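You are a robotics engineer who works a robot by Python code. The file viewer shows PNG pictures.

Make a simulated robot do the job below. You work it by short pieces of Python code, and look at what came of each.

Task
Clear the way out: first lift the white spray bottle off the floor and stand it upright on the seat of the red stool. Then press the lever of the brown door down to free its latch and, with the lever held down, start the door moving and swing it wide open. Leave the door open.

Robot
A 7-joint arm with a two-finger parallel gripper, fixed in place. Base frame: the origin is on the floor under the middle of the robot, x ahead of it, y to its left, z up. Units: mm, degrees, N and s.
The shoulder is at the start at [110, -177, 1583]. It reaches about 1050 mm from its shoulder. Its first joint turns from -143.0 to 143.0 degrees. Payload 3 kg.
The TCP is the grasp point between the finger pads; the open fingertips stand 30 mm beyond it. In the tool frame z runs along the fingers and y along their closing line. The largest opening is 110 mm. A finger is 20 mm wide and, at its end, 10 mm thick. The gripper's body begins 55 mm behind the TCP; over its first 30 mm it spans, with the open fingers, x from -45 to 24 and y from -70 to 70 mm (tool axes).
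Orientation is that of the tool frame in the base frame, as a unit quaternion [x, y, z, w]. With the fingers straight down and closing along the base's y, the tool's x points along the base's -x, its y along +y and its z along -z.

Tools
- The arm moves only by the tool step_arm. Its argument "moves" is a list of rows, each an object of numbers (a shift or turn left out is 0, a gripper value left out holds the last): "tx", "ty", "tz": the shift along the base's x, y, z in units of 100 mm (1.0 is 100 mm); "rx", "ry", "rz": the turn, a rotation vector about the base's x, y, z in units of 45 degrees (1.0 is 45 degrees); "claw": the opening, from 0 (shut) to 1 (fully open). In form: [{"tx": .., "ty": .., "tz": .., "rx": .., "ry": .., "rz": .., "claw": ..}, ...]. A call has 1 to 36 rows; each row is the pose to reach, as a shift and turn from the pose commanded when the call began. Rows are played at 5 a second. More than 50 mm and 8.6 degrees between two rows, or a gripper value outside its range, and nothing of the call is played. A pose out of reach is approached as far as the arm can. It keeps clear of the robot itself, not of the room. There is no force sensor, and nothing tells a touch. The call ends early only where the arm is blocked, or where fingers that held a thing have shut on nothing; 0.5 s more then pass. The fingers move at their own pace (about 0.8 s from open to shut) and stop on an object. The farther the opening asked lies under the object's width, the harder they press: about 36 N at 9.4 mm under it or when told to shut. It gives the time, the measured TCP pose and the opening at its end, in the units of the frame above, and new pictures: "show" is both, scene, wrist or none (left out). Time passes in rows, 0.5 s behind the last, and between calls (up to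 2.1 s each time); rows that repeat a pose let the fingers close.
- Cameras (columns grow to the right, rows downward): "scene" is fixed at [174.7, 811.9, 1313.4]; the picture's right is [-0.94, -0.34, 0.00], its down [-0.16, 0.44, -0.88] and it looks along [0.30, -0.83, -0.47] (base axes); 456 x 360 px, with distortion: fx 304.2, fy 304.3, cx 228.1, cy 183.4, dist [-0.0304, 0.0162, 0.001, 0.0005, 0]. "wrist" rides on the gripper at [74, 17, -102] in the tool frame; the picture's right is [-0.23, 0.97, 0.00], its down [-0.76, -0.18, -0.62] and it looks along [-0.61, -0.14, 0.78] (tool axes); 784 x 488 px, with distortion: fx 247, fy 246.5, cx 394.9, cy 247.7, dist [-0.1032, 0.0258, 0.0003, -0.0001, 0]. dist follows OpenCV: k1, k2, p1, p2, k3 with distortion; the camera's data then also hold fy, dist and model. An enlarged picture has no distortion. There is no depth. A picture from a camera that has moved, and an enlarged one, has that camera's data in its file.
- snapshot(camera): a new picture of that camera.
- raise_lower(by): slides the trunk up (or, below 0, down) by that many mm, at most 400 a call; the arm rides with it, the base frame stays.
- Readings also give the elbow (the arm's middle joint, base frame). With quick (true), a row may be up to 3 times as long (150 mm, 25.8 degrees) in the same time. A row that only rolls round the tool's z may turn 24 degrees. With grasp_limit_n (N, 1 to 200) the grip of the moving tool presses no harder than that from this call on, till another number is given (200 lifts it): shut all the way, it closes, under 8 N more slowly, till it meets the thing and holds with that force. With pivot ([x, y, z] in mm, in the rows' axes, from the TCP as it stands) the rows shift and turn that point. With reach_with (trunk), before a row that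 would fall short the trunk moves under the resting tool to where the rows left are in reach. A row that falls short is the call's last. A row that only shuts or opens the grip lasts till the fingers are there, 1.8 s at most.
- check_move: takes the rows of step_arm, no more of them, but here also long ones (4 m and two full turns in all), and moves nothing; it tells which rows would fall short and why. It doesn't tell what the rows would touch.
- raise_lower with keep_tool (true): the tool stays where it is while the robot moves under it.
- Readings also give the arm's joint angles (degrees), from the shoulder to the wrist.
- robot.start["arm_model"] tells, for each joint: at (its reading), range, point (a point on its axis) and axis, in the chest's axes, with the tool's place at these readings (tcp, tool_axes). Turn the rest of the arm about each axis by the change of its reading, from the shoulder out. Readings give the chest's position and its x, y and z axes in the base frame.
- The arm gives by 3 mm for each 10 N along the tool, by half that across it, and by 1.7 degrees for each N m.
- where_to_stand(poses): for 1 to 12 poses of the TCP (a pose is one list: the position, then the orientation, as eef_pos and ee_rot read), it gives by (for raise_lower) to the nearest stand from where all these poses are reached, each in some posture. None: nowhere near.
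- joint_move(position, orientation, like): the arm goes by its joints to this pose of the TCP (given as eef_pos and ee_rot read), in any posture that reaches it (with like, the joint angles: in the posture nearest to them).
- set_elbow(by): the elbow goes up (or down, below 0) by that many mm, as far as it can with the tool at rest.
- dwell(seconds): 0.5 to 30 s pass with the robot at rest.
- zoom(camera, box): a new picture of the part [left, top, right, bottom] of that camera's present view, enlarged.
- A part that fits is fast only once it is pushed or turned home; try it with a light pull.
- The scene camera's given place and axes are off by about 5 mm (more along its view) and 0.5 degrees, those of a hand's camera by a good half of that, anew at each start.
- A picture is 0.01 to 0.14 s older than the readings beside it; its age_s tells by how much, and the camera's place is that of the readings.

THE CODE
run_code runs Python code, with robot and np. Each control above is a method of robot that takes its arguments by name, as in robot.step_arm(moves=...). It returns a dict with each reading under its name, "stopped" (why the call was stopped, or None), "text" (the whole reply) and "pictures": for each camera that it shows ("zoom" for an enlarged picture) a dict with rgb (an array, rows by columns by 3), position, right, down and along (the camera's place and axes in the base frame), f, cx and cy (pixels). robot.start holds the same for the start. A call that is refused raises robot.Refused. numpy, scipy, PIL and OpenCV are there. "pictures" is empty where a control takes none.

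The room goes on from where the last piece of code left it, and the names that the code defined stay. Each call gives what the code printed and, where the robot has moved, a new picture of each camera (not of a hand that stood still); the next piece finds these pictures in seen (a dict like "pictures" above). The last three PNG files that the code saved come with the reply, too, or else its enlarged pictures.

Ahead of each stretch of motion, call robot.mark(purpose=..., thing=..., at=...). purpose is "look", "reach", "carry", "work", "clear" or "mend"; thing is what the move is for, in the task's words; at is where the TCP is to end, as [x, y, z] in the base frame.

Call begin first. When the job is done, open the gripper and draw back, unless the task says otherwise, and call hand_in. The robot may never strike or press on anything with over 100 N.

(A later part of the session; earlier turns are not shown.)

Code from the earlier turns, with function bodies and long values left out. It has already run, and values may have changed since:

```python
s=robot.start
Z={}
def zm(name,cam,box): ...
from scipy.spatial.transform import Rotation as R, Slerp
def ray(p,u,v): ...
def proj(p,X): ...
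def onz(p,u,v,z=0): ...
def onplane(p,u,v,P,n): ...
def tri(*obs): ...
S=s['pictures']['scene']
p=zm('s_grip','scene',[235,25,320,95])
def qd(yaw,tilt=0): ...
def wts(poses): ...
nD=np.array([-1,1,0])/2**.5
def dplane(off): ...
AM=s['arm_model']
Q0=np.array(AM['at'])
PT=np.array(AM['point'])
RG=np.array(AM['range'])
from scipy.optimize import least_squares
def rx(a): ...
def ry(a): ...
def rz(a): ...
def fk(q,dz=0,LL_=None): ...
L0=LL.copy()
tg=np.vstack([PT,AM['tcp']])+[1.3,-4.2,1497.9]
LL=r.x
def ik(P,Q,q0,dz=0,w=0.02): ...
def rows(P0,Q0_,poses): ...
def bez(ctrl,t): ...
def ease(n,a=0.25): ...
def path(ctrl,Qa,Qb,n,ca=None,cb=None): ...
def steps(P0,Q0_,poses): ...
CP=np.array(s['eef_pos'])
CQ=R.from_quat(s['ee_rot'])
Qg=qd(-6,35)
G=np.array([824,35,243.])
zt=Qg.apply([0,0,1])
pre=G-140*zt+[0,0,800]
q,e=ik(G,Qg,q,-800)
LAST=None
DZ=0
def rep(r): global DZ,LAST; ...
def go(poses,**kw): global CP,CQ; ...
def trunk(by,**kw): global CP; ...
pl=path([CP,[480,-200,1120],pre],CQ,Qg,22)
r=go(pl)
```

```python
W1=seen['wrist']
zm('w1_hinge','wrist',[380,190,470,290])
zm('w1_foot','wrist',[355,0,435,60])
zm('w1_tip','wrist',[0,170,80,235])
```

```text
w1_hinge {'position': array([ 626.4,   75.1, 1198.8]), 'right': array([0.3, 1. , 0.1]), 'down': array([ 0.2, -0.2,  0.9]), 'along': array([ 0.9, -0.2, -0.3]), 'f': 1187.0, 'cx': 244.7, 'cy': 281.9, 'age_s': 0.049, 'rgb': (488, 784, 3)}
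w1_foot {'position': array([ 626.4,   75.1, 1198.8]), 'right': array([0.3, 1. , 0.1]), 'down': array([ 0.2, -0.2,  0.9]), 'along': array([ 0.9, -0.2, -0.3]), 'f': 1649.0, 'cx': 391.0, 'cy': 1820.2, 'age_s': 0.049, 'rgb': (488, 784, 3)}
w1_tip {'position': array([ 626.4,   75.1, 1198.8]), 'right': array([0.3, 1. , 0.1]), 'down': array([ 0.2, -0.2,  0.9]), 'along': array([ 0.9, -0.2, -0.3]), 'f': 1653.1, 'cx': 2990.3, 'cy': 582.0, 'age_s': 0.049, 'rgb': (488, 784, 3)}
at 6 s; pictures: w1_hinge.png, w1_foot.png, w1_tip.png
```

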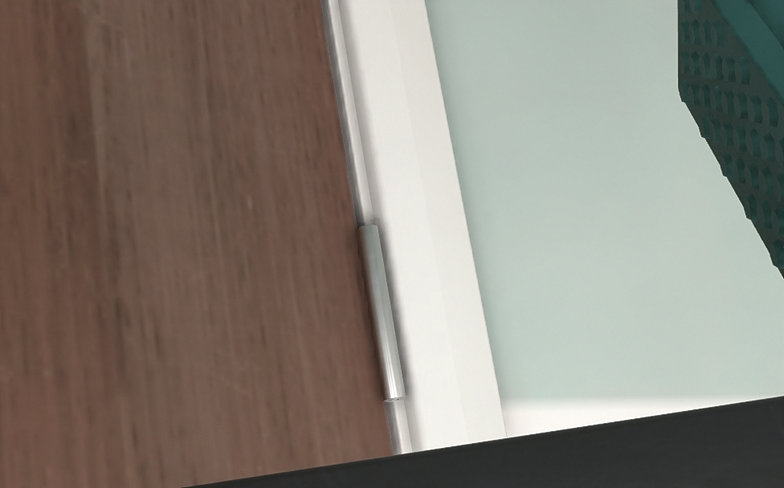

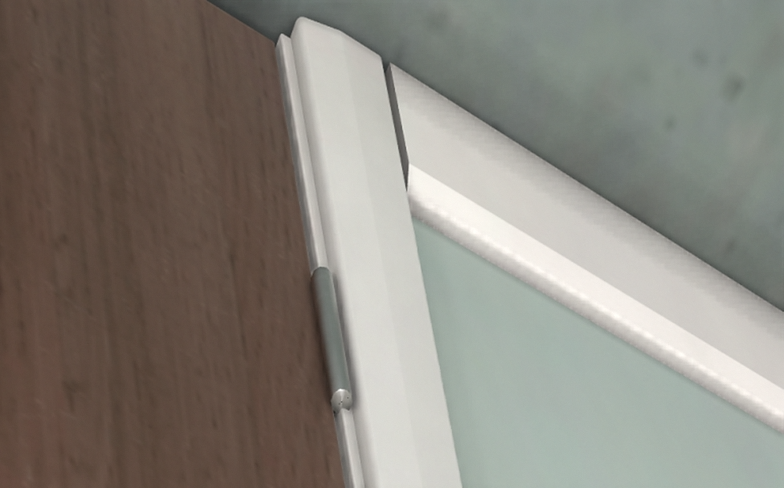

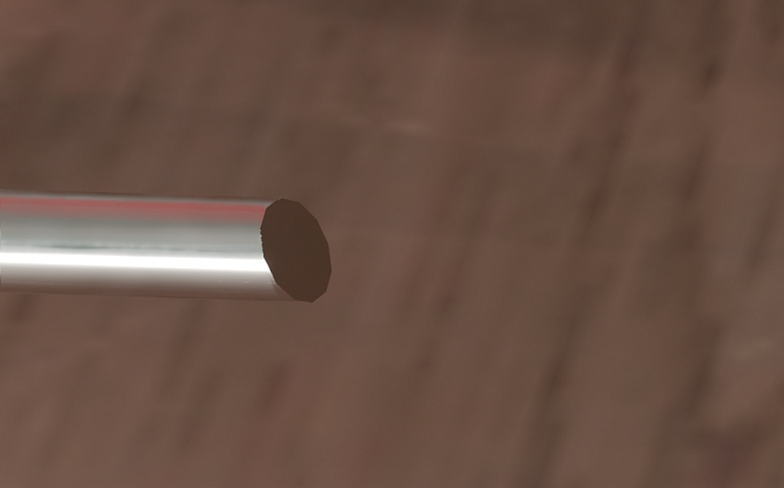

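```python
p=zm('s1_grip','scene',[100,40,190,110])
Pm=np.array(LAST['eef_pos']);Qm=R.from_quat(LAST['ee_rot']);POSE1=(Pm,Qm)
for y in (65,55,-55,-65):
    print(y,[proj(p,Pm+Qm.apply([x,y,30])) for x in (-10,10)])
```

```text
s1_grip {'position': array([ 174.7,  811.9, 1313.4]), 'right': array([-0.9, -0.3,  0. ]), 'down': array([-0.2,  0.4, -0.9]), 'along': array([ 0.3, -0.8, -0.5]), 'f': 1518.3, 'cx': 646.7, 'cy': 725.5, 'age_s': 0.079, 'rgb': (360, 456, 3)}
65 [array([ 54.3, 271.5]), array([ 80.4, 295.2])]
55 [array([ 67.5, 268.2]), array([ 93.3, 291.6])]
-55 [array([197.5, 235.2]), array([221. , 256.4])]
-65 [array([208.1, 232.5]), array([231.4, 253.5])]
at 6 s; pictures: s1_grip.png
```

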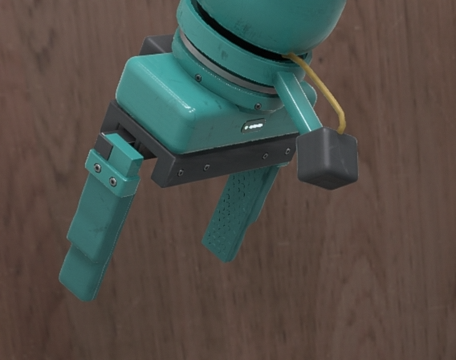

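```python
print('hinge top',tri((Z['s_hinge'],163,127),(Z['w1_hinge'],394,399)))
print('hinge bot',tri((Z['s_hinge'],198,252),(Z['w1_hinge'],369,226)))
print('low hinge top',tri((Z['s_hingefoot'],166,65),(Z['w1_foot'],341,399)))
print('tip',tri((Z['s_lever'],124,186),(Z['w1_tip'],296,250)))
r=trunk(-400)
```

```text
hinge top (array([1201. ,   -4.9, 1089.4]), [2.7, 2.7])
hinge bot (array([1201.7,   -3.3,  997.9]), [3.4, 3.4])
low hinge top (array([1205.8,   -3.9,  275. ]), [4.5, 4.5])
tip (array([ 742.9, -419.4, 1004.8]), [1.5, 1.5])
time_s: 10.8
eef_pos: [742.1, 44.8, 757.4]
ee_rot: [0.048, 0.953, -0.016, 0.3]
gripper_width: 110.0
joint angles: [-54.3, 13.2, 28.9, 20.2, 25.3, -33.1, 40.3]
elbow: [444.1, -64.5, 874.9]
trunk travel left (down, up): [-490.0, 400.0]
chest position: [0.8, -0.1, 1097.4]
chest axes: [[1.0, 0.0, -0.0018], [0.0, 1.0, 0.0006], [0.0018, -0.0006, 1.0]]
cmd [744.1  43.4 757.7] err [-2.   1.4 -0.3] stopped None
at 11 s; pictures: scene, wrist
```

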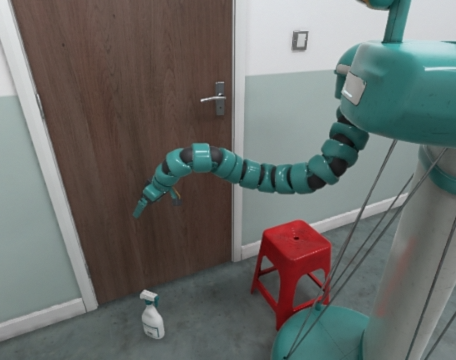

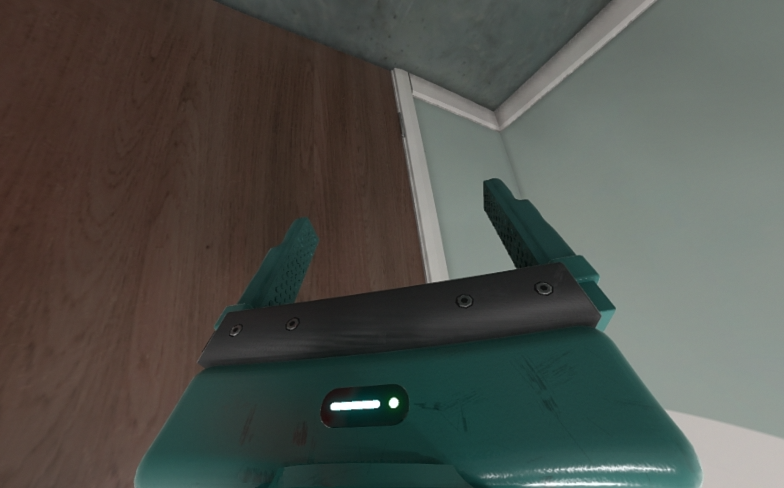

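```python
W2=seen['wrist']
zm('w2_foot','wrist',[360,55,470,150])
r=trunk(-400)
```

```text
w2_foot {'position': array([625.4,  75.6, 801.4]), 'right': array([0.3, 1. , 0.1]), 'down': array([ 0.2, -0.2,  0.9]), 'along': array([ 0.9, -0.2, -0.3]), 'f': 1122.3, 'cx': 293.3, 'cy': 940.9, 'age_s': 0.028, 'rgb': (488, 784, 3)}
time_s: 18.6
eef_pos: [743.2, 45.4, 359.1]
ee_rot: [0.05, 0.952, -0.014, 0.3]
gripper_width: 110.0
joint angles: [-53.6, 13.3, 28.2, 20.3, 24.3, -33.1, 40.4]
elbow: [445.3, -64.5, 472.9]
trunk travel left (down, up): [-90.0, 800.0]
chest position: [0.9, -0.0, 698.9]
chest axes: [[1.0, 0.0, -0.0018], [0.0, 1.0, 0.0006], [0.0018, -0.0006, 1.0]]
cmd [744.1  43.4 357.7] err [-0.9  2.   1.4] stopped None
at 19 s; pictures: scene, wrist, w2_foot.png
```

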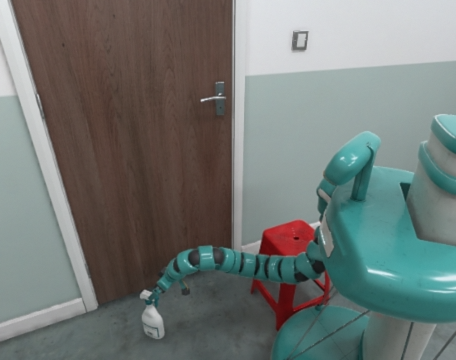

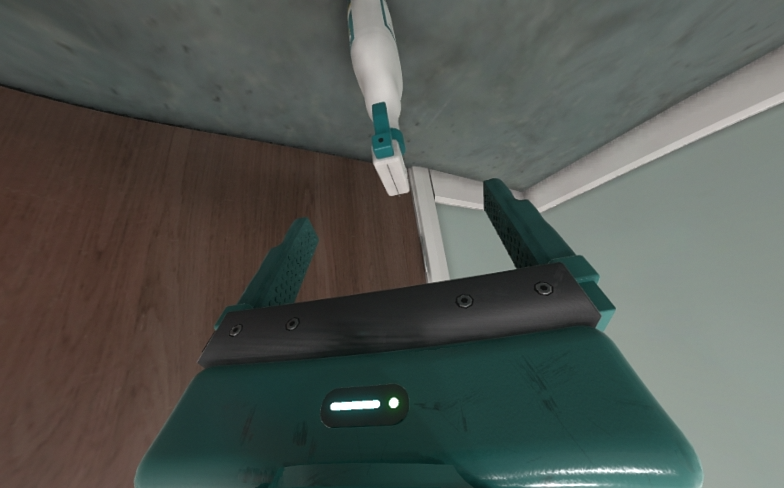

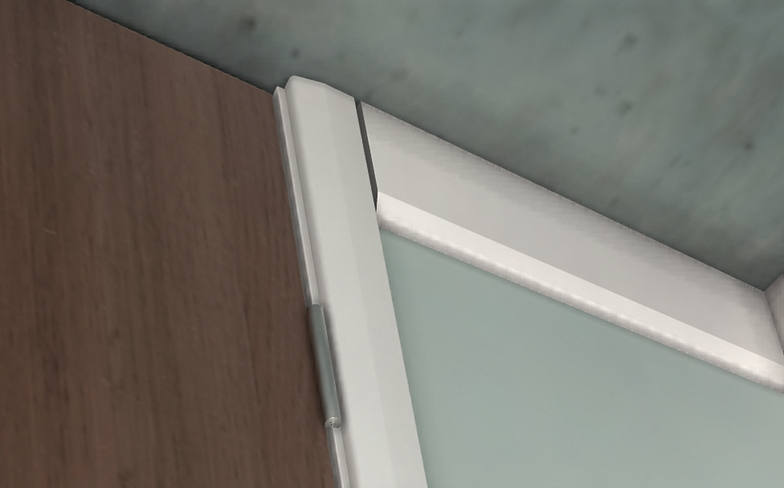

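```python
W3=seen['wrist']
zm('w3_head','wrist',[320,95,480,205])
zm('w3_body','wrist',[290,0,470,130])
p=zm('s3_grip','scene',[120,265,210,345])
```

```text
w3_head {'position': array([625.8,  75.8, 400.3]), 'right': array([0.3, 0.9, 0.1]), 'down': array([ 0.2, -0.2,  0.9]), 'along': array([ 0.9, -0.2, -0.3]), 'f': 1020.6, 'cx': 369.2, 'cy': 665.7, 'age_s': 0.027, 'rgb': (488, 784, 3)}
w3_body {'position': array([625.8,  75.8, 400.3]), 'right': array([0.3, 0.9, 0.1]), 'down': array([ 0.2, -0.2,  0.9]), 'along': array([ 0.9, -0.2, -0.3]), 'f': 783.8, 'cx': 444.5, 'cy': 871.8, 'age_s': 0.027, 'rgb': (488, 784, 3)}
s3_grip {'position': array([ 174.7,  811.9, 1313.4]), 'right': array([-0.9, -0.3,  0. ]), 'down': array([-0.2,  0.4, -0.9]), 'along': array([ 0.3, -0.8, -0.5]), 'f': 1346.7, 'cx': 509.8, 'cy': -361.6, 'age_s': 0.057, 'rgb': (360, 456, 3)}
at 19 s; pictures: w3_head.png, w3_body.png, s3_grip.png
```

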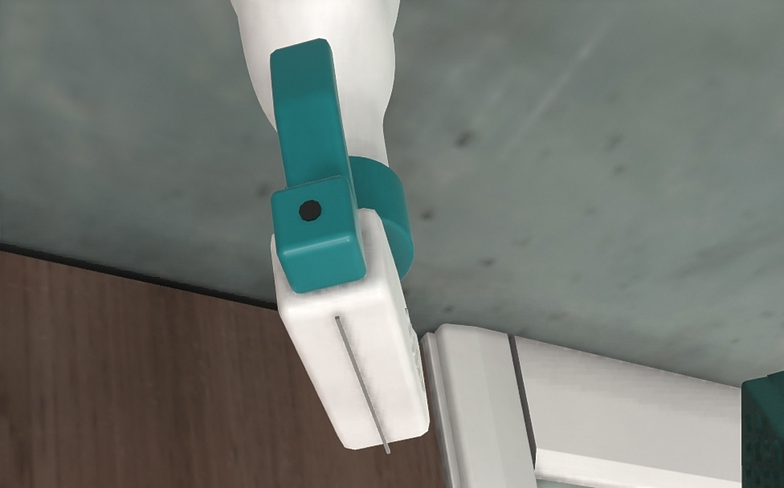

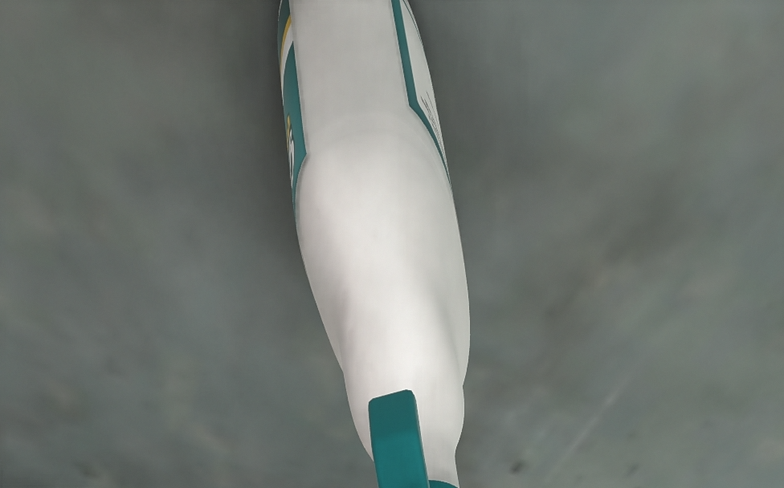

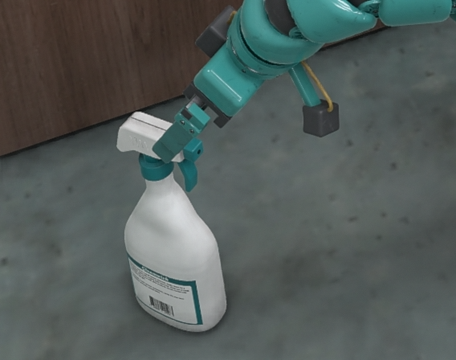

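```python
POSE3=(np.array(LAST['eef_pos']),R.from_quat(LAST['ee_rot']));POSE0=(np.array(s['eef_pos']),R.from_quat(s['ee_rot']))
OBS={'nozzle':[('s_bottle',257,99),('w_bottle',458,227),('w3_head',310,210)],
'lf':[('s_bottle',239,81),('w_bottle',460,261),('w3_head',337,318)],
'lb':[('s_bottle',176,58),('w_bottle',419,362),('w3_head',388,453)],
'hingeT':[('s_hinge',163,127),('w1_hinge',394,399)],
'hingeB':[('s_hinge',198,252),('w1_hinge',369,226)],
'lowT':[('s_hingefoot',166,65),('w1_foot',341,399),('w2_foot',333,423)],
'tip':[('s_lever',124,186),('w1_tip',296,250)],
'F_sk':[('s_hingefoot',165,280),('w1_foot',391,63),('w2_foot',362,101),('w3_head',516,336)],
'F_skR':[('s_latchfoot',267,208),('w_latchfoot',348,194)],
'F_corner':[('w_hingefoot',298,262),('w2_foot',766,290)],
}
def tp(pose,v):return pose[0]+pose[1].apply(v)
KN=[('s_grip',178.5,330,tp(POSE0,[0,65,30])),('s_grip',207,307,tp(POSE0,[0,-55,30])),
('s1_grip',71,290,tp(POSE1,[0,65,30])),('s1_grip',212.5,252.5,tp(POSE1,[0,-55,30])),('s3_grip',160.5,156,tp(POSE3,[0,65,30]))]
CAL=np.zeros(12)
def corr(p,c=None,extra=None):
    c=CAL if c is None else c
    k=c[:6] if np.linalg.norm(p['position']-S['position'])<1 else c[6:]
    if extra is not None:k=k+extra
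    M=np.array([p['right'],p['down'],p['along']]).T
    M2=M@R.from_rotvec(k[3:],degrees=True).as_matrix()
    q=dict(p);q['position']=p['position']+M@k[:3];q['right'],q['down'],q['along']=M2.T;return q
def bundle():
    global CAL,PTS
    names=list(OBS);X0=np.array([tri(*[(Z[a],u,v) for a,u,v in OBS[n]])[0] for n in names])
    views=sorted({a.split('_')[0] for n in names for a,_,_ in OBS[n] if a[0]=='w'});nv=len(views)
    def f(x):
        c=x[:12];E=x[12:12+6*nv].reshape(-1,6);X=x[12+6*nv:].reshape(-1,3);res=[c/np.array([4,4,7,.4,.4,.4,2.5,2.5,3,.25,.25,.25]),(E/np.array([.8,.8,.8,.15,.15,.15])).ravel()]
        cache={}
        def C(a):
            if a not in cache:cache[a]=corr(Z[a],c,E[views.index(a.split('_')[0])] if a[0]=='w' else None)
            return cache[a]
        for n,P in zip(names,X):
            for a,u,v in OBS[n]:res.append((proj(C(a),P)-[u,v])/1.5)
            if n.startswith('F_'):res.append([P[2]/1.])
        for a,u,v,P in KN:res.append((proj(C(a),P)-[u,v])/2.5)
        return np.concatenate(res)
    r=least_squares(f,np.r_[np.zeros(12+6*nv),X0.ravel()]);CAL=r.x[:12];PTS=dict(zip(names,r.x[12+6*nv:].reshape(-1,3)))
    print('cost',r.cost,np.round(CAL,2).tolist())
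    for n in names:print(n,PTS[n])
bundle()
zt_=PTS['lf'][2]
c=corr(Z['w3_head'])
print('top corners',[onz(c,u,v,zt_-3) for u,v in [(279,312),(394,298),(345,448),(429,430)]])
d=PTS['lb']-PTS['lf'];print('yaw',np.degrees(np.arctan2(d[1],d[0])))
nb=np.array([-d[1],d[0],0]);nb/=np.linalg.norm(nb)
cs=corr(Z['s_bottle'])
for n,(u,v,o) in dict(shroud_back_low=(162,97,12),shroud_front_low=(232,111,12),shroud_mid_low=(200,103,12),collar_top=(203,116,16),collar_bot=(203,132,16),trig=(246,146,0),bodyL=(170,200,0),bodyR=(279,215,0),baseR=(288,285,0)).items():
    print(n,onplane(cs,u,v,PTS['lf']+nb*o,nb))
```

```text
cost 5.5332594206920085 [-4.83, 0.18, 5.25, 0.25, 0.02, 0.31, 0.22, 0.22, -3.69, -0.02, -0.07, -0.18]
nozzle [778.9  36.7 259.2]
lf [796.   34.8 271.7]
lb [861.9  27.5 267.9]
hingeT [1198.    -4.7 1094. ]
hingeB [1197.8   -3.  1003.3]
lowT [1197.1   -3.2  293.4]
tip [ 734.9 -397.5 1015.5]
F_sk [1233.3   49.9   -0.1]
F_skR [ 590.1 -593.3    0. ]
F_corner [1536.8  356.9   -0. ]
top corners [array([792.5,  23.4, 268.7]), array([799.1,  46.2, 268.7]), array([852. ,  18. , 268.7]), array([854.3,  40.2, 268.7])]
yaw -6.355153158213326
shroud_back_low [875.5  38.  226.8]
shroud_front_low [798.3  46.6 248.3]
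shroud_mid_low [832.7  42.8 240.7]
collar_top [828.2  47.3 231.8]
collar_bot [831.5  47.  210.8]
trig [799.9  34.4 191.9]
bodyL [903.3  22.9  66.9]
bodyR [775.1  37.1 118.3]
baseR [777.4  36.9  23.5]
at 19 s; pictures: none, as the robot has not moved
```

```python
G=np.array([819,32.2,265.5]);Qg=qd(-6.3,35)
robot.mark(purpose='reach',thing='white spray bottle',at=G.tolist())
pl=path([CP,G],CQ,Qg,7,1,0.5)
print(robot.check_move(moves=rows(CP,CQ,pl))['text'])
r=go(pl)
p=zm('s4_grip','scene',[115,265,205,345])
p=zm('w4_head','wrist',[280,130,520,320])
```

```text
every row is in reach
time_s: 21.2
eef_pos: [819.8, 33.7, 267.3]
ee_rot: [0.055, 0.952, -0.017, 0.299]
gripper_width: 55.0
joint angles: [-56.4, 19.6, 23.1, 7.0, 7.4, -21.0, 26.2]
elbow: [472.5, -5.5, 470.4]
joints allow a turn about the tool's z of: [150.0, -200.0]
trunk travel left (down, up): [-90.0, 800.0]
chest position: [1.0, 0.1, 699.0]
chest axes: [[1.0, 0.0, -0.002], [0.0, 1.0, 0.0005], [0.002, -0.0005, 1.0]]
cmd [819.   32.2 265.5] err [0.8 1.5 1.8] [ 0.   0.1 -0.3] stopped None
s4_grip {'position': array([ 174.7,  811.9, 1313.4]), 'right': array([-0.9, -0.3,  0. ]), 'down': array([-0.2,  0.4, -0.9]), 'along': array([ 0.3, -0.8, -0.5]), 'f': 1346.7, 'cx': 532.0, 'cy': -362.0, 'age_s': 0.037, 'rgb': (360, 456, 3)}
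w4_head {'position': array([703.5,  64.1, 308.4]), 'right': array([0.3, 0.9, 0.1]), 'down': array([ 0.2, -0.2,  0.9]), 'along': array([ 0.9, -0.2, -0.3]), 'f': 606.3, 'cx': 378.1, 'cy': 304.2, 'age_s': 0.04, 'rgb': (488, 784, 3)}
at 21 s; pictures: scene, wrist, s4_grip.png, w4_head.png
```

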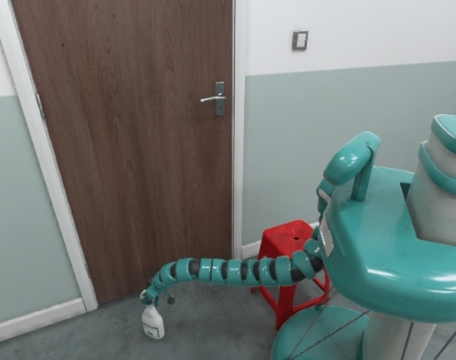

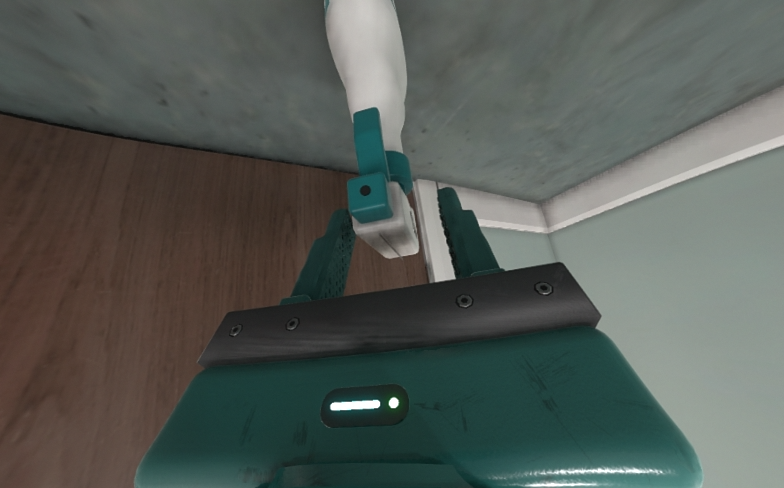

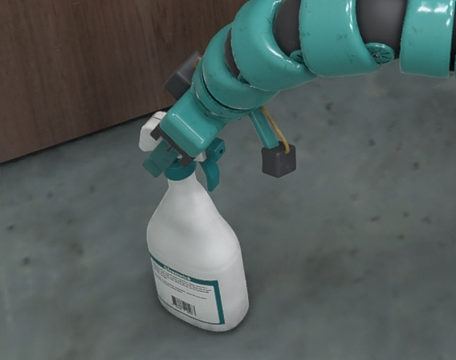

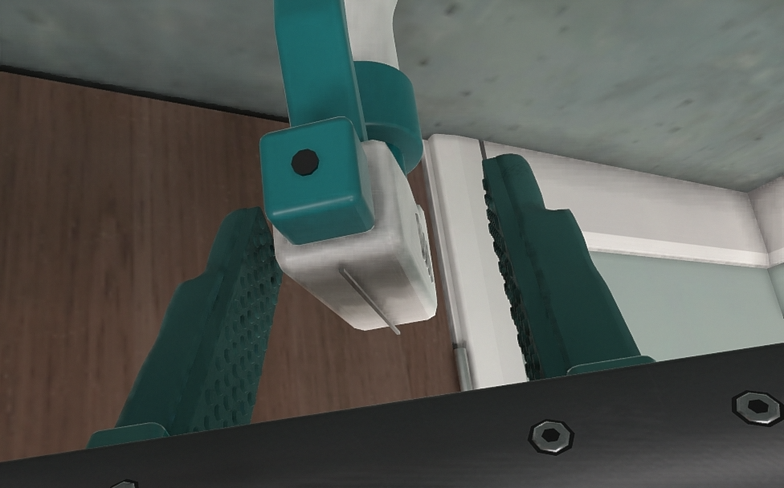

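```python
OBS['nozzle'].append(('w4_head',305,162));OBS['lf'].append(('w4_head',344,270));OBS['lb'].append(('w4_head',398,333))
bundle()
Pm=np.array(LAST['eef_pos']);Qm=R.from_quat(LAST['ee_rot'])
for n in ('nozzle','lf','lb'):print(n,Qm.inv().apply(PTS[n]-Pm))
```

```text
cost 6.512714248082549 [-5.02, 0.26, 5.43, 0.26, 0.03, 0.31, 0.59, 0.09, -3.69, -0.03, -0.09, -0.21]
nozzle [778.8  36.4 259.3]
lf [796.2  34.7 271.5]
lb [861.9  27.1 267.8]
hingeT [1197.5   -4.5 1094. ]
hingeB [1197.3   -2.9 1003.4]
lowT [1197.2   -3.5  293.4]
tip [ 735.  -397.8 1015.4]
F_sk [1233.3   49.3   -0.1]
F_skR [ 590.1 -593.5    0.1]
F_corner [1536.6  356.2   -0. ]
nozzle [ 38.2  -2.1 -16.9]
lf [ 16.9  -1.8 -16.9]
lb [-35.2  -1.7  23.9]
at 21 s; pictures: none, as the robot has not moved
```

```python
G2=CP+[0,-1.7,-1.8]
r=go([(G2,CQ,0.35),(G2,CQ,0.0)])
p=zm('w5_head','wrist',[280,130,520,320])
```

```text
time_s: 22.8
eef_pos: [817.3, 32.4, 262.4]
ee_rot: [0.05, 0.952, -0.016, 0.301]
gripper_width: 23.8
joint angles: [-56.3, 19.3, 23.1, 7.2, 7.9, -21.0, 26.0]
elbow: [474.4, -7.7, 468.9]
joints allow a turn about the tool's z of: [150.0, -200.0]
trunk travel left (down, up): [-90.0, 800.0]
chest position: [1.3, 0.1, 698.9]
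chest axes: [[1.0, 0.0, -0.0025], [0.0, 1.0, 0.0005], [0.0025, -0.0005, 1.0]]
cmd [819.   30.5 263.7] err [-1.7  1.9 -1.3] [-0.  -0.1  0.3] stopped None
w5_head {'position': array([702.5,  62.4, 303.7]), 'right': array([0.3, 0.9, 0.1]), 'down': array([ 0.2, -0.2,  0.9]), 'along': array([ 0.9, -0.2, -0.3]), 'f': 606.3, 'cx': 378.1, 'cy': 304.2, 'age_s': 0.04, 'rgb': (488, 784, 3)}
at 23 s; pictures: scene, wrist, w5_head.png
```

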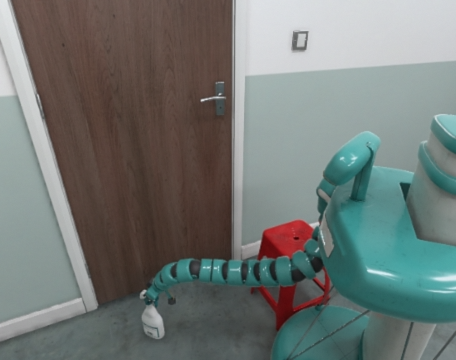

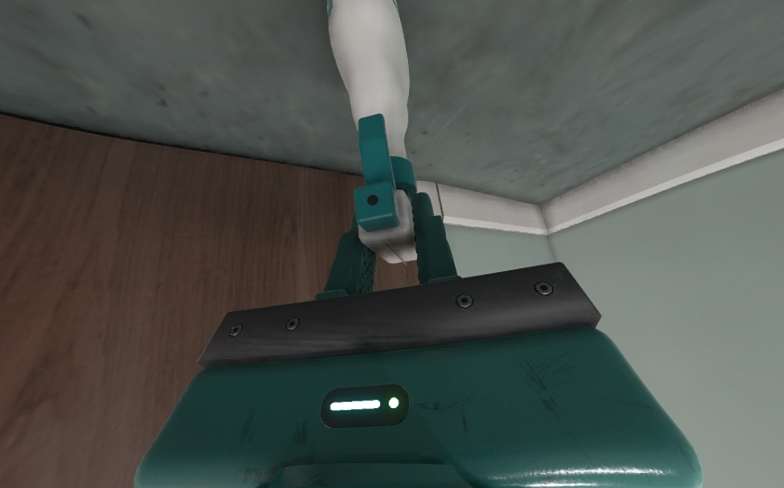

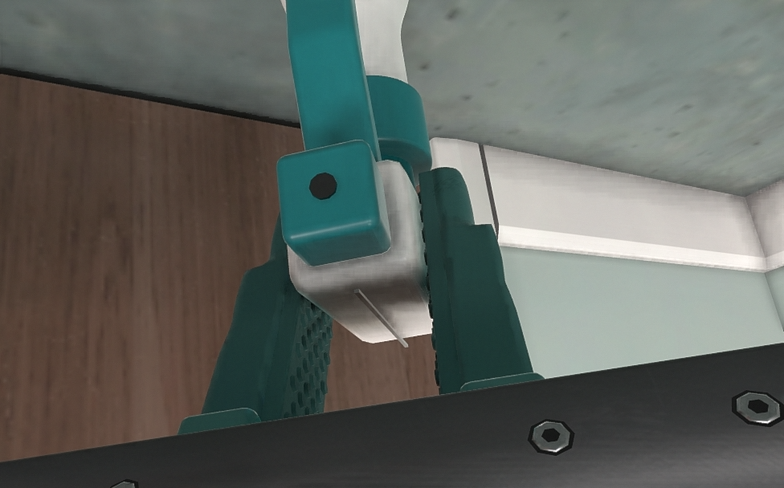

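```python
GRASP=(np.array(LAST['eef_pos']),R.from_quat(LAST['ee_rot']))
cs=corr(Z['s_seat']);cw=corr(Z['w_stool'])
ringS=[(125.5,158),(311,178),(200,112),(235,225),(160,206),(280,216)]
ringW=[(357,2),(380,45),(420,75),(467,85),(520,71),(560,40),(587,2)]
def f(x):
    return [np.linalg.norm(onz(cs,u,v,x[2])[:2]-x[:2])-x[3] for u,v in ringS]+[np.linalg.norm(onz(cw,u,v,x[2])[:2]-x[:2])-x[3] for u,v in ringW]+list(onz(cs,217,168,x[2])[:2]-x[:2])
r=least_squares(f,[255,-385,405,75]);print(r.x,r.fun);SEAT=r.x[:3]
print([onz(cs,u,v,SEAT[2]) for u,v in [(35,125),(236,65),(413,203),(205,290)]])
bc=np.array([830,30.7,0.]);BC=GRASP[1].inv().apply(bc-GRASP[0]);print(BC)
qn=np.array(LAST['joint angles'])
for dz in (-400,-300,-250,-200):
  for yaw in (-6.3,-45):
    Qp=qd(yaw,35);Pp=SEAT-Qp.apply(BC)
    a=CP+[0,0,dz+800];b=Pp+[0,0,40]
    pl=path([a,[560,-200,max(a[2],b[2])+60],b+[40,0,70],b],CQ,Qp,24)+[(Pp,Qp,None)]
    q=qn;em=0
    for P,Q,c in pl:
        q,e=ik(P,Q,q,dz);em=max(em,e)
    print(dz,yaw,Pp,q,round(em,1),fk(q,dz)[2][[5,9,12]].tolist().__len__(),fk(q,dz)[2][9],fk(q,dz)[2][12])
```

```text
[ 263.6 -375.9  417.3   74.9] [-0.   0.8  0.8 -0.7  0.3 -1.1  0.3  0.5 -0.8 -0.7  0.5  0.8 -0.6 -0.4  2. ]
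[array([ 419.3, -382.3,  417.3]), array([ 268.7, -529.6,  417.3]), array([ 108. , -379.9,  417.3]), array([ 250.4, -222.8,  417.3])]
[140.4  -0.3 222.1]
-400 -6.3 [ 251.4 -374.2  679.7] [105.8  -1.2  27.5  37.  100.9 -31.4 -41.4] 121.6 3 [ -48.1 -285.2  771.9] [  67.9 -415.7  828.4]
-400 -45 [ 255.1 -366.9  679.7] [103.1  -9.3  28.1  37.   70.4 -20.3 -20.1] 173.0 3 [ -17.1 -174.1  733.2] [  90.4 -327.   743.9]
-300 -6.3 [ 251.4 -374.2  679.7] [100.5  -6.7  36.   37.   89.6 -22.6 -45.2] 95.0 3 [ -47.5 -228.1  872. ] [  88.1 -355.8  861.9]
-300 -45 [ 255.1 -366.9  679.7] [ 75.2 -14.9   8.6  37.   23.9 -21.4 -17. ] 126.0 3 [ 42.6 -92.3 796.4] [ 138.9 -251.8  811.7]
-250 -6.3 [ 251.4 -374.2  679.7] [ 92.1  -8.7  34.4  35.4  80.8 -20.8 -45.1] 76.5 3 [ -42.8 -215.8  904.8] [  94.3 -340.6  879.7]
-250 -45 [ 255.1 -366.9  679.7] [ 70.9 -15.1   7.1  37.   18.9 -22.2 -14.6] 93.6 3 [ 41.6 -89.7 846.1] [ 141.6 -246.7  859.6]
-200 -6.3 [ 251.4 -374.2  679.7] [ 74.7 -10.1  30.6  31.6  74.8 -18.1 -46.4] 57.4 3 [ -43.3 -225.1  929.1] [  95.5 -342.4  881.9]
-200 -45 [ 255.1 -366.9  679.7] [ 64.6 -14.6   5.4  34.7  15.3 -20.1 -13.2] 64.0 3 [ 36.6 -92.8 884.1] [ 142.4 -247.1  876.8]
at 23 s; pictures: none, as the robot has not moved
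```

```python
H=np.array([1197.3,-3.5,0]);PH0=225.
# door frame: a from hinge to latch, n out of the near face, z up
def dax(th):
    f=np.radians(PH0-th);a=np.array([np.cos(f),np.sin(f),0]);n=np.array([a[1],-a[0],0]);return a,n
def dpt(th,a_,n_,z):
    a,n=dax(th);return H+a*a_+n*n_+[0,0,z]
print(dax(0))
RP,ZL,NL=727.,1019.,47.
def doordist(X,th):
    a,n=dax(th);d=np.atleast_2d(X)-H;u=d@a;v=d@n
    du=np.maximum(0,np.maximum(-u,u-797));dv=np.maximum(0,np.maximum(v+6,-48-v));return np.hypot(du,dv)
def leverpose(th,lev,pitch,yaw,rg=75,flip=1,nl=None):
    a,n=dax(th);up=np.array([0,0,1.])
    z=-n*np.cos(np.radians(pitch))-up*np.sin(np.radians(pitch));y=flip*(up*np.cos(np.radians(pitch))-n*np.sin(np.radians(pitch)))
    z=z*np.cos(np.radians(yaw))-a*np.sin(np.radians(yaw))
    Q=R.from_matrix(np.array([np.cross(y,z),y,z]).T)
    ax=np.cross(-a,-up);Rl=R.from_rotvec(ax*np.radians(lev))
    return dpt(th,RP,NL if nl is None else nl,ZL)+Rl.apply(-a*rg),Rl*Q
RAD=np.array([70,70,70,70,68,65,60,58,55,52,50,48,45,45,42])
def clear(q,dz,th):return (doordist(fk(q,dz)[2][:15],th)-RAD).min()
rng=np.random.default_rng(0)
def gik(P,Q,th,n=8,dzr=(-600,0)):
    best=None;Rm=Q.as_matrix()
    def f(x):
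        p,M,pts=fk(x[:7],x[7]);return np.r_[p-P,300*R.from_matrix(M@Rm.T).as_rotvec(),np.maximum(0,20-(doordist(pts[:15],th)-RAD))]
    lo=np.r_[RG[:,0],dzr[0]];hi=np.r_[RG[:,1],dzr[1]]
    for i in range(n):
        r=least_squares(f,lo+(hi-lo)*rng.uniform(.1,.9,8),bounds=(lo,hi),x_scale=hi-lo,max_nfev=60)
        e=np.linalg.norm(r.fun)
        if best is None or e<best[0]:best=(e,r.x)
        if e<1:break
    return best
import time;t0=time.time()
for pitch,yaw in [(0,0),(0,40),(45,0),(45,40),(65,40)]:
    for lev in (0,35):
        print(pitch,yaw,lev,[(th,round(gik(*leverpose(th,lev,pitch,yaw),th,5)[0])) for th in (45,55,65,75)],round(time.time()-t0))
```

```text
(array([-0.7, -0.7,  0. ]), array([-0.7,  0.7,  0. ]))
0 0 0 [(45, 39), (55, 139), (65, 250), (75, 352)] 1
0 0 35 [(45, 41), (55, 138), (65, 245), (75, 352)] 2
0 40 0 [(45, 0), (55, 0), (65, 86), (75, 213)] 3
0 40 35 [(45, 0), (55, 0), (65, 84), (75, 212)] 3
45 0 0 [(45, 0), (55, 22), (65, 227), (75, 223)] 4
45 0 35 [(45, 64), (55, 98), (65, 177), (75, 236)] 5
45 40 0 [(45, 0), (55, 0), (65, 25), (75, 160)] 5
45 40 35 [(45, 0), (55, 0), (65, 60), (75, 185)] 6
65 40 0 [(45, 0), (55, 0), (65, 0), (75, 124)] 7
65 40 35 [(45, 0), (55, 33), (65, 60), (75, 160)] 7
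at 23 s; pictures: none, as the robot has not moved
```

```python
def sim(q,pl,dz,th=None):
    em=0;cm=1e9;qs=[];jm=0
    for i,it in enumerate(pl):
        q2,e=ik(it[0],it[1],q,dz);em=max(em,e);jm=max(jm,np.abs((q2-q)*[1,3,2,4,1,3,1]).max());q=q2;qs.append(q)
        t=0 if th is None else (th[i] if np.ndim(th) else th)
        cm=min(cm,clear(q,dz,t))
    return q,round(em,1),round(cm),round(jm),np.array(qs)
PLQ={}
for dz in (-200,-150,-100,-50,0):
  for yaw in (40,15,-6.3,-45):
    Qp=qd(yaw,35);Pp=SEAT-Qp.apply(BC)
    a=CP+[0,0,dz+800];b=Pp+[0,0,25]
    pl=path([a,[560,-200,800],b+[40,0,40],b],CQ,Qp,24)+[(Pp,Qp,None)]
    o=sim(qn,pl,dz);PLQ[dz,yaw]=(o[0],Pp,Qp)
    print(dz,yaw,o[:4],fk(o[0],dz)[2][9],fk(o[0],dz)[2][12])
```

```text
-200 40 (array([ 54.7,  -5.3,  32.6,  25.6,  98.3, -25.9, -90.6]), np.float64(0.0), 316, 21) [ -14.6 -346.1  943. ] [ 124.8 -455.2  887.3]
-200 15 (array([ 66.1,  -7.8,  32.7,  28.8,  91.4, -20.8, -69.1]), np.float64(0.0), 316, 21) [ -41.4 -286.   939.6] [  98.  -397.7  884.2]
-200 -6.3 (array([ 75.7, -10. ,  29.7,  31.7,  74. , -18.6, -47.4]), np.float64(10.4), 317, 41) [ -41.1 -221.   925.8] [  95.5 -341.8  881.6]
-200 -45 (array([ 64.8, -14.6,   4.8,  34.7,  15.1, -20.2, -14.4]), np.float64(16.9), 317, 81) [ 39.6 -90.7 883.8] [ 142.8 -246.8  876.8]
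-150 40 (array([ 39.6,  -6.5,  31. ,  21.7, 100.5, -22.9, -96.5]), np.float64(0.0), 316, 19) [  -4.4 -356.5  974.8] [ 127.9 -456.8  889.9]
-150 15 (array([ 47.2,  -9.3,  31.1,  24.9,  94.7, -16.7, -72.8]), np.float64(0.0), 316, 20) [ -37.5 -307.5  974.4] [ 100.3 -401.   887. ]
-150 -6.3 (array([ 47. , -12. ,  31.3,  27.3,  75.4, -11.2, -37.3]), np.float64(0.0), 317, 20) [ -51.3 -276.1  977.5] [  96.7 -349.5  885.7]
-150 -45 (array([ 22.9, -15.2,  26. ,  30.9,   1.4, -16.8,  68.2]), np.float64(0.0), 317, 21) [ -34.9 -275.   967.6] [ 134.6 -271.   886.2]
-100 40 (array([  20.6,   -7.8,   28.8,   17.4,  108.9,  -19.5, -104. ]), np.float64(0.0), 316, 17) [  11.  -373.2 1007.4] [ 131.3 -459.2  892.4]
-100 15 (array([ 20.3, -11.6,  28.9,  20.7, 108.2, -11.1, -78.2]), np.float64(0.0), 316, 16) [ -26.6 -346.4 1013.9] [ 103.3 -406.   890. ]
-100 -6.3 (array([  6. , -15.5,  28.3,  23.5,  38.9,  -3.7,  18.2]), np.float64(0.0), 317, 16) [ -32.9 -354.4 1025.4] [ 100.  -358.9  890. ]
-100 -45 (array([-13.2, -16.2,  20.5,  27.7, -11.2, -18.5,  97.6]), np.float64(0.0), 317, 17) [  -0.2 -339.9 1002.2] [ 138.3 -279.   891.2]
-50 40 (array([-73.9, -20.3,  10.1,  17. ,  48.8,   8. ,   3.8]), np.float64(0.0), 316, 14) [ 108.2 -499.2 1081.1] [ 145.4 -473.9  897.1]
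-50 15 (array([-29.5, -16.5,  20.7,  17.9,  13.4,   2.8,  39.8]), np.float64(0.0), 316, 14) [  15.9 -423.4 1058.9] [ 109.2 -414.9  893.8]
-50 -6.3 (array([-13.6, -15. ,  20. ,  20.3, -10.5,  -2.5,  65.9]), np.float64(0.0), 317, 14) [ -14.7 -367.4 1041.1] [ 102.2 -360.3  891.7]
-50 -45 (array([-37.7, -15.5,  13.2,  24.3, -19.9, -18.8, 113.7]), np.float64(0.0), 317, 15) [  34.1 -359.4 1026.1] [ 142.5 -281.4  894.4]
0 40 (array([-66.5, -15.4,  10.3,  10.6,  18.4,  10.9,  26.9]), np.float64(0.0), 316, 13) [  95.5 -455.3 1080. ] [ 143.7 -469.   897.7]
0 15 (array([-32.4, -12.9,  15.6,  13. ,  -1.3,   6. ,  45.2]), np.float64(0.0), 316, 13) [  28.9 -395.4 1065.2] [ 110.5 -411.7  894.9]
0 -6.3 (array([-11.6, -11.4,  15.1,  15.6, -30.5,   1.3,  73. ]), np.float64(0.0), 317, 13) [  -0.4 -334.3 1049.8] [ 103.8 -356.6  892.6]
0 -45 (array([-49.3, -13.3,   8.6,  19.9, -26.9, -17.1, 123.9]), np.float64(0.0), 317, 13) [  57.  -348.2 1047.1] [ 145.9 -280.   896.1]
at 23 s; pictures: none, as the robot has not moved
```

```python
NB=-48-53.
def backpose(th,lev,pitch,yaw,rg=75,flip=1):return leverpose(th,lev,180-pitch,yaw,rg,flip,NB)
def offs(pq,d):return (pq[0]-pq[1].apply([0,0,d]),pq[1])
def doorplan(P0,Q0_,pitch,yaw,flip,th1,pitch2,yaw2,lev2=0,th2=88):
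    g=leverpose(0,0,pitch,yaw,flip=flip);pre=offs(g,120);seg={}
    seg['to']=(path([P0,P0-Q0_.apply([0,0,120])+[0,0,100],pre[0]+[-40,40,-30],pre[0]],Q0_,pre[1],18)+path([pre[0],g[0]],g[1],g[1],5),0)
    seg['press']=([leverpose(0,l,pitch,yaw,flip=flip) for l in np.linspace(5,40,8)],0)
    ths=np.linspace(2,th1,12)
    seg['pull']=([leverpose(t,40,pitch,yaw,flip=flip) for t in ths],ths)
    seg['up']=([leverpose(th1,l,pitch,yaw,flip=flip) for l in np.linspace(35,0,8)],th1)
    g1=leverpose(th1,0,pitch,yaw,flip=flip);g2=backpose(th1,0,pitch2,yaw2,flip=flip);a,n=dax(th1)
    p1=offs(g1,60)[0];p2=offs(g2,70)[0]
    seg['round']=(path([g1[0],p1],g1[1],g1[1],3)+path([p1,p1+a*310,p2+a*310,p2],g1[1],g2[1],24)+path([p2,g2[0]],g2[1],g2[1],3),th1)
    ths=np.linspace(th1+2,th2,20)
    seg['push']=([backpose(t,min(lev2,8*i),pitch2,yaw2,flip=flip) for i,t in enumerate(ths)],ths)
    return seg
for dz,yw in ((-200,30),(-100,30)):
  q_,Pp,Qp=PLQ[dz,40]
  for flip in (1,-1):
    for pitch,yaw in ((30,0),(30,20),(45,0),(45,20)):
      for th1 in (30,40):
        q=q_;out=[]
        for k,(pl,th) in doorplan(Pp,Qp,pitch,yaw,flip,th1,pitch,0).items():
            o=sim(q,pl,dz,th);q=o[0];out.append('%s %.0f/%d/%d'%(k,o[1],o[2],o[3]))
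        print(dz,flip,pitch,yaw,th1,' | '.join(out))
```

```text
-200 1 30 0 30 to 74/128/54 | press 0/128/3 | pull 17/122/18 | up 10/124/5 | round 307/-37/158 | push 153/38/16
-200 1 30 0 40 to 74/128/54 | press 0/128/3 | pull 116/67/29 | up 108/71/4 | round 280/-41/141 | push 152/39/45
-200 1 30 20 30 to 36/121/37 | press 0/121/3 | pull 122/51/91 | up 144/145/4 | round 340/-55/27 | push 153/-4/16
-200 1 30 20 40 to 36/121/37 | press 0/121/3 | pull 126/50/94 | up 98/140/3 | round 343/-54/17 | push 153/28/15
-200 1 45 0 30 to 76/106/32 | press 0/106/5 | pull 55/80/43 | up 104/109/28 | round 292/-55/15 | push 166/-34/30
-200 1 45 0 40 to 76/106/32 | press 0/106/5 | pull 54/80/46 | up 79/99/6 | round 312/-55/11 | push 166/9/30
-200 1 45 20 30 to 23/101/35 | press 0/101/4 | pull 140/32/88 | up 160/117/6 | round 337/-55/16 | push 166/-34/30
-200 1 45 20 40 to 23/101/35 | press 0/101/4 | pull 143/31/90 | up 117/121/4 | round 344/-55/14 | push 166/9/30
-200 -1 30 0 30 to 87/128/14 | press 0/128/3 | pull 71/92/64 | up 86/133/4 | round 294/-55/27 | push 153/-4/16
-200 -1 30 0 40 to 87/128/14 | press 0/128/3 | pull 70/91/67 | up 18/128/5 | round 310/-52/13 | push 153/28/15
-200 -1 30 20 30 to 61/121/12 | press 0/121/3 | pull 122/51/91 | up 141/145/6 | round 340/-55/27 | push 153/-4/16
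-200 -1 30 20 40 to 61/121/12 | press 0/121/3 | pull 126/50/94 | up 72/140/4 | round 343/-54/17 | push 153/28/15
-200 -1 45 0 30 to 58/106/13 | press 0/106/5 | pull 55/80/48 | up 107/110/3 | round 292/-55/41 | push 166/-34/8
-200 -1 45 0 40 to 58/106/13 | press 0/106/5 | pull 54/80/51 | up 46/106/7 | round 312/-55/31 | push 166/-3/7
-200 -1 45 20 30 to 35/101/11 | press 0/101/4 | pull 140/32/88 | up 158/117/10 | round 337/-55/16 | push 166/-34/8
-200 -1 45 20 40 to 35/101/11 | press 0/101/4 | pull 143/31/90 | up 96/121/4 | round 344/-55/14 | push 166/-3/7
-100 1 30 0 30 to 12/128/33 | press 0/128/3 | pull 15/123/22 | up 6/126/6 | round 209/-38/156 | push 108/71/23
-100 1 30 0 40 to 12/128/33 | press 0/128/3 | pull 106/72/33 | up 98/76/6 | round 213/-45/201 | push 108/71/20
-100 1 30 20 30 to 0/121/30 | press 0/121/3 | pull 0/121/18 | up 0/121/4 | round 209/-38/157 | push 108/71/23
-100 1 30 20 40 to 0/121/30 | press 0/121/3 | pull 24/107/23 | up 14/113/23 | round 210/-45/202 | push 108/71/20
-100 1 45 0 30 to 33/106/100 | press 0/106/4 | pull 38/96/24 | up 26/99/7 | round 195/-48/116 | push 117/50/45
-100 1 45 0 40 to 33/106/100 | press 0/106/4 | pull 120/53/26 | up 108/58/7 | round 196/-45/120 | push 168/30/163
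-100 1 45 20 30 to 0/101/26 | press 0/101/4 | pull 82/67/49 | up 160/90/6 | round 330/-55/82 | push 117/-24/25
-100 1 45 20 40 to 0/101/26 | press 0/101/4 | pull 80/67/51 | up 146/97/11 | round 324/-55/70 | push 117/27/21
-100 -1 30 0 30 to 51/128/19 | press 0/128/4 | pull 15/123/25 | up 6/126/6 | round 209/-38/156 | push 108/71/23
-100 -1 30 0 40 to 51/128/19 | press 0/128/4 | pull 106/72/33 | up 98/76/4 | round 213/-45/201 | push 108/71/20
-100 -1 30 20 30 to 26/121/16 | press 0/121/3 | pull 0/121/18 | up 0/121/4 | round 209/-38/157 | push 108/71/23
-100 -1 30 20 40 to 26/121/16 | press 0/121/3 | pull 24/107/24 | up 14/113/4 | round 210/-45/202 | push 108/71/20
-100 -1 45 0 30 to 33/106/18 | press 0/106/6 | pull 30/95/70 | up 73/106/11 | round 273/-55/23 | push 117/-24/17
-100 -1 45 0 40 to 33/106/18 | press 0/106/6 | pull 30/90/62 | up 20/100/14 | round 281/-56/18 | push 117/27/16
-100 -1 45 20 30 to 9/101/16 | press 0/101/4 | pull 82/67/49 | up 96/3/70 | round 157/-45/15 | push 39/86/12
-100 -1 45 20 40 to 9/101/16 | press 0/101/4 | pull 80/67/77 | up 64/102/8 | round 316/-48/31 | push 117/27/16
at 23 s; pictures: none, as the robot has not moved
```

```python
t0=time.time()
Q1={}
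for dz in (0,):
  q_,Pp,Qp=PLQ[dz,-6.3]
  for flip in (1,-1):
    for pitch,yaw in ((0,0),(0,20),(0,35),(15,0),(15,20),(15,35),(30,0),(30,20),(30,35)):
      for th1 in (25,35,45):
        q=q_;out=[]
        for k,(pl,th) in list(doorplan(Pp,Qp,pitch,yaw,flip,th1,pitch,0).items())[:4]:
            o=sim(q,pl,dz,th);q=o[0];out.append('%s %.0f/%d/%d'%(k,o[1],o[2],o[3]))
        Q1[flip,pitch,yaw,th1]=q
        print(dz,flip,pitch,yaw,th1,' | '.join(out),np.round(q))
print(time.time()-t0)
```

```text
0 1 0 0 25 to 0/146/14 | press 0/146/5 | pull 0/146/12 | up 0/146/4 [ 60.  -6. -31.   4. -10.  31.  31.]
0 1 0 0 35 to 0/146/14 | press 0/146/5 | pull 7/144/24 | up 6/144/6 [117. -20.  -9.   3. -57.  37.  46.]
0 1 0 0 45 to 0/146/14 | press 0/146/5 | pull 84/86/27 | up 83/84/5 [121. -23.  -4.   4. -51.  39.  50.]
0 1 0 20 25 to 0/138/10 | press 0/138/4 | pull 0/138/9 | up 0/138/5 [ 50. -11. -33.  14. -39.  18.  53.]
0 1 0 20 35 to 0/138/10 | press 0/138/4 | pull 0/138/13 | up 0/138/4 [ 71. -15. -27.   6. -43.  29.  42.]
0 1 0 20 45 to 0/138/10 | press 0/138/4 | pull 31/106/46 | up 106/89/27 [-51.   9.  -5.  16. -93. -39. 172.]
0 1 0 35 25 to 0/122/9 | press 0/122/4 | pull 0/122/12 | up 28/119/15 [-27.  -3.  -3.  26. -91. -20. 172.]
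0 1 0 35 35 to 0/122/9 | press 0/122/4 | pull 0/122/12 | up 43/115/7 [-52.   1.  -1.  22. -88. -32. 172.]
0 1 0 35 45 to 0/122/9 | press 0/122/4 | pull 0/116/19 | up 77/94/5 [-62.   7.   0.  18. -84. -38. 172.]
0 1 15 0 25 to 0/141/13 | press 0/141/3 | pull 0/141/5 | up 19/138/14 [-29.   4.  -5.  21. -85. -34. 172.]
0 1 15 0 35 to 0/141/13 | press 0/141/3 | pull 50/116/12 | up 65/116/6 [-35.   8.  -9.  19. -91. -39. 172.]
0 1 15 0 45 to 0/141/13 | press 0/141/3 | pull 108/83/70 | up 190/75/4 [-86.  16.  24.   6. -35. -39. 172.]
0 1 15 20 25 to 0/134/9 | press 0/134/3 | pull 0/134/5 | up 4/132/14 [-25.  -0.  -8.  25. -89. -25. 172.]
0 1 15 20 35 to 0/134/9 | press 0/134/3 | pull 0/134/9 | up 42/121/5 [-44.   4.  -6.  22. -86. -35. 172.]
0 1 15 20 45 to 0/134/9 | press 0/134/3 | pull 55/77/21 | up 98/85/6 [-48.   9.  -8.  19. -88. -39. 172.]
0 1 15 35 25 to 8/118/56 | press 0/118/4 | pull 0/118/10 | up 0/118/21 [-26.  -3.  -4.  27. -80. -20. 172.]
0 1 15 35 35 to 8/118/56 | press 0/118/4 | pull 0/118/22 | up 33/108/27 [-42.   1.  -8.  25. -89. -29. 172.]
0 1 15 35 45 to 8/118/56 | press 0/118/4 | pull 0/102/24 | up 79/85/5 [-55.   7.  -4.  21. -84. -36. 172.]
0 1 30 0 25 to 0/128/12 | press 0/128/5 | pull 0/128/12 | up 0/128/5 [-28.   5.  -5.  24. -73. -35. 167.]
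0 1 30 0 35 to 0/128/12 | press 0/128/5 | pull 58/102/31 | up 48/105/7 [-31.   8. -12.  21. -85. -39. 172.]
0 1 30 0 45 to 0/128/12 | press 0/128/5 | pull 147/41/35 | up 140/42/5 [-26.   9. -20.  20. -95. -39. 172.]
0 1 30 20 25 to 0/121/87 | press 0/121/4 | pull 0/121/5 | up 0/121/4 [-30.  -0.  -2.  28. -63. -30. 165.]
0 1 30 20 35 to 0/121/87 | press 0/121/4 | pull 0/121/12 | up 23/111/5 [-35.   4. -12.  24. -86. -33. 172.]
0 1 30 20 45 to 0/121/87 | press 0/121/4 | pull 62/72/19 | up 89/74/5 [-44.   9. -10.  22. -82. -39. 172.]
0 1 30 35 25 to 58/107/97 | press 0/107/7 | pull 0/107/8 | up 0/107/9 [-31.  -4.   6.  31. -47. -27. 172.]
0 1 30 35 35 to 58/107/97 | press 0/107/7 | pull 0/107/16 | up 17/99/26 [-33.   1. -16.  26. -90. -25. 172.]
0 1 30 35 45 to 58/107/97 | press 0/107/7 | pull 4/88/23 | up 78/68/7 [-46.   6. -11.  24. -85. -34. 172.]
0 -1 0 0 25 to 0/146/13 | press 0/146/4 | pull 0/146/20 | up 0/146/4 [-59.   5.  12.  16. -61. -39.  13.]
0 -1 0 0 35 to 0/146/13 | press 0/146/4 | pull 7/144/24 | up 6/144/6 [-63.  20.   9.  -3. -57. -37.  46.]
0 -1 0 0 45 to 0/146/13 | press 0/146/4 | pull 84/86/29 | up 83/84/5 [-59.  23.   4.  -4. -51. -39.  50.]
0 -1 0 20 25 to 0/138/12 | press 0/138/7 | pull 0/138/11 | up 0/138/4 [-67.  -2.  18.  21. -49. -38.  12.]
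0 -1 0 20 35 to 0/138/12 | press 0/138/7 | pull 0/138/12 | up 0/138/5 [-63.   6.   6.  15. -73. -39.  12.]
0 -1 0 20 45 to 0/138/12 | press 0/138/7 | pull 15/87/27 | up 19/87/5 [-58.  20.   0.  -2. -65. -39.  43.]
0 -1 0 35 25 to 0/122/13 | press 0/122/19 | pull 0/122/12 | up 0/122/5 [-71.  -8.  25.  24. -36. -37.  19.]
0 -1 0 35 35 to 0/122/13 | press 0/122/19 | pull 0/121/15 | up 0/122/5 [-73.   1.  12.  19. -63. -38.   9.]
0 -1 0 35 45 to 0/122/13 | press 0/122/19 | pull 0/110/20 | up 0/112/5 [-70.  13.   5.   8. -71. -38.  24.]
0 -1 15 0 25 to 0/141/13 | press 0/141/5 | pull 0/141/13 | up 0/141/3 [-45.   4.   7.  21. -63. -38.   0.]
0 -1 15 0 35 to 0/141/13 | press 0/141/5 | pull 50/116/24 | up 45/118/4 [ -10.   10.  -22.   10. -105.  -39.   20.]
0 -1 15 0 45 to 0/141/13 | press 0/141/5 | pull 72/57/55 | up 68/57/4 [-52.  23.   1.  -2. -46. -39.  50.]
0 -1 15 20 25 to 0/134/15 | press 0/134/6 | pull 0/134/18 | up 0/134/4 [-51.  -2.  14.  26. -49. -36.   4.]
0 -1 15 20 35 to 0/134/15 | press 0/134/6 | pull 0/134/19 | up 0/134/4 [-49.   5.  -2.  19. -80. -36.   6.]
0 -1 15 20 45 to 0/134/15 | press 0/134/6 | pull 17/64/40 | up 3/66/10 [-72.  16.   9.   6. -52. -39.  32.]
0 -1 15 35 25 to 0/118/25 | press 0/118/20 | pull 0/109/12 | up 0/111/5 [-58.  -7.  29.  28. -20. -36.  24.]
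0 -1 15 35 35 to 0/118/25 | press 0/118/20 | pull 26/43/20 | up 46/44/5 [-111.   -6.   36.   16.   22.  -39.   44.]
0 -1 15 35 45 to 0/118/25 | press 0/118/20 | pull 26/43/40 | up 0/94/4 [-106.    9.   25.    8.  -24.  -38.   30.]
0 -1 30 0 25 to 0/128/34 | press 0/128/6 | pull 0/128/15 | up 0/128/5 [-28.   5.  -5.  24. -73. -35. -13.]
0 -1 30 0 35 to 0/128/34 | press 0/128/6 | pull 58/102/31 | up 48/106/5 [   0.    8.  -29.   12. -109.  -37.   13.]
0 -1 30 0 45 to 0/128/34 | press 0/128/6 | pull 77/25/65 | up 49/26/19 [-51.  26.   2.  -5. -37. -35.  52.]
0 -1 30 20 25 to 0/121/36 | press 0/121/3 | pull 0/121/23 | up 0/121/4 [-36.  -1.   6.  29. -51. -33.  -9.]
0 -1 30 20 35 to 0/121/36 | press 0/121/3 | pull 0/121/23 | up 0/121/4 [-37.   5. -10.  23. -84. -33.  -1.]
0 -1 30 20 45 to 0/121/36 | press 0/121/3 | pull 0/8/59 | up 0/8/9 [  3.  19. -33.  -2. -73. -39.  57.]
0 -1 30 35 25 to 0/107/75 | press 0/107/8 | pull 0/88/10 | up 0/92/5 [-42.  -6.  32.  31.  -6. -34.  26.]
0 -1 30 35 35 to 0/107/75 | press 0/107/8 | pull 25/23/15 | up 32/16/6 [-76.  -4.  36.  25.  14. -39.  44.]
0 -1 30 35 45 to 0/107/75 | press 0/107/8 | pull 23/23/26 | up 3/47/5 [-119.    2.   36.   11.   17.  -39.   43.]
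38.53962540626526
at 23 s; pictures: none, as the robot has not moved
```

```python
robot.mark(purpose='carry',thing='white spray bottle',at=[253,-381,680])
r=trunk(400)
p=zm('w6_head','wrist',[280,130,520,320])
p=zm('s6_b','scene',[80,180,220,300])
```

```text
time_s: 28.1
eef_pos: [818.0, 31.7, 663.9]
ee_rot: [0.052, 0.952, -0.016, 0.301]
gripper_width: 23.8
joint angles: [-58.0, 19.3, 24.2, 7.0, 9.1, -20.9, 25.7]
elbow: [473.7, -9.2, 868.7]
trunk travel left (down, up): [-490.0, 400.0]
chest position: [3.5, 0.1, 1097.7]
chest axes: [[1.0, 0.0, -0.0028], [0.0, 1.0, 0.0004], [0.0028, -0.0004, 1.0]]
cmd [819.   30.5 663.7] err [-1.   1.2  0.2] stopped None
w6_head {'position': array([702.1,  62. , 706.7]), 'right': array([0.3, 0.9, 0.1]), 'down': array([ 0.2, -0.2,  0.9]), 'along': array([ 0.9, -0.2, -0.3]), 'f': 606.3, 'cx': 378.1, 'cy': 304.2, 'age_s': 0.046, 'rgb': (488, 784, 3)}
s6_b {'position': array([ 174.7,  811.9, 1313.4]), 'right': array([-0.9, -0.3,  0. ]), 'down': array([-0.2,  0.4, -0.9]), 'along': array([ 0.3, -0.8, -0.5]), 'f': 903.7, 'cx': 462.0, 'cy': 10.3, 'age_s': 0.076, 'rgb': (360, 456, 3)}
at 28 s; pictures: scene, wrist, w6_head.png, s6_b.png
```

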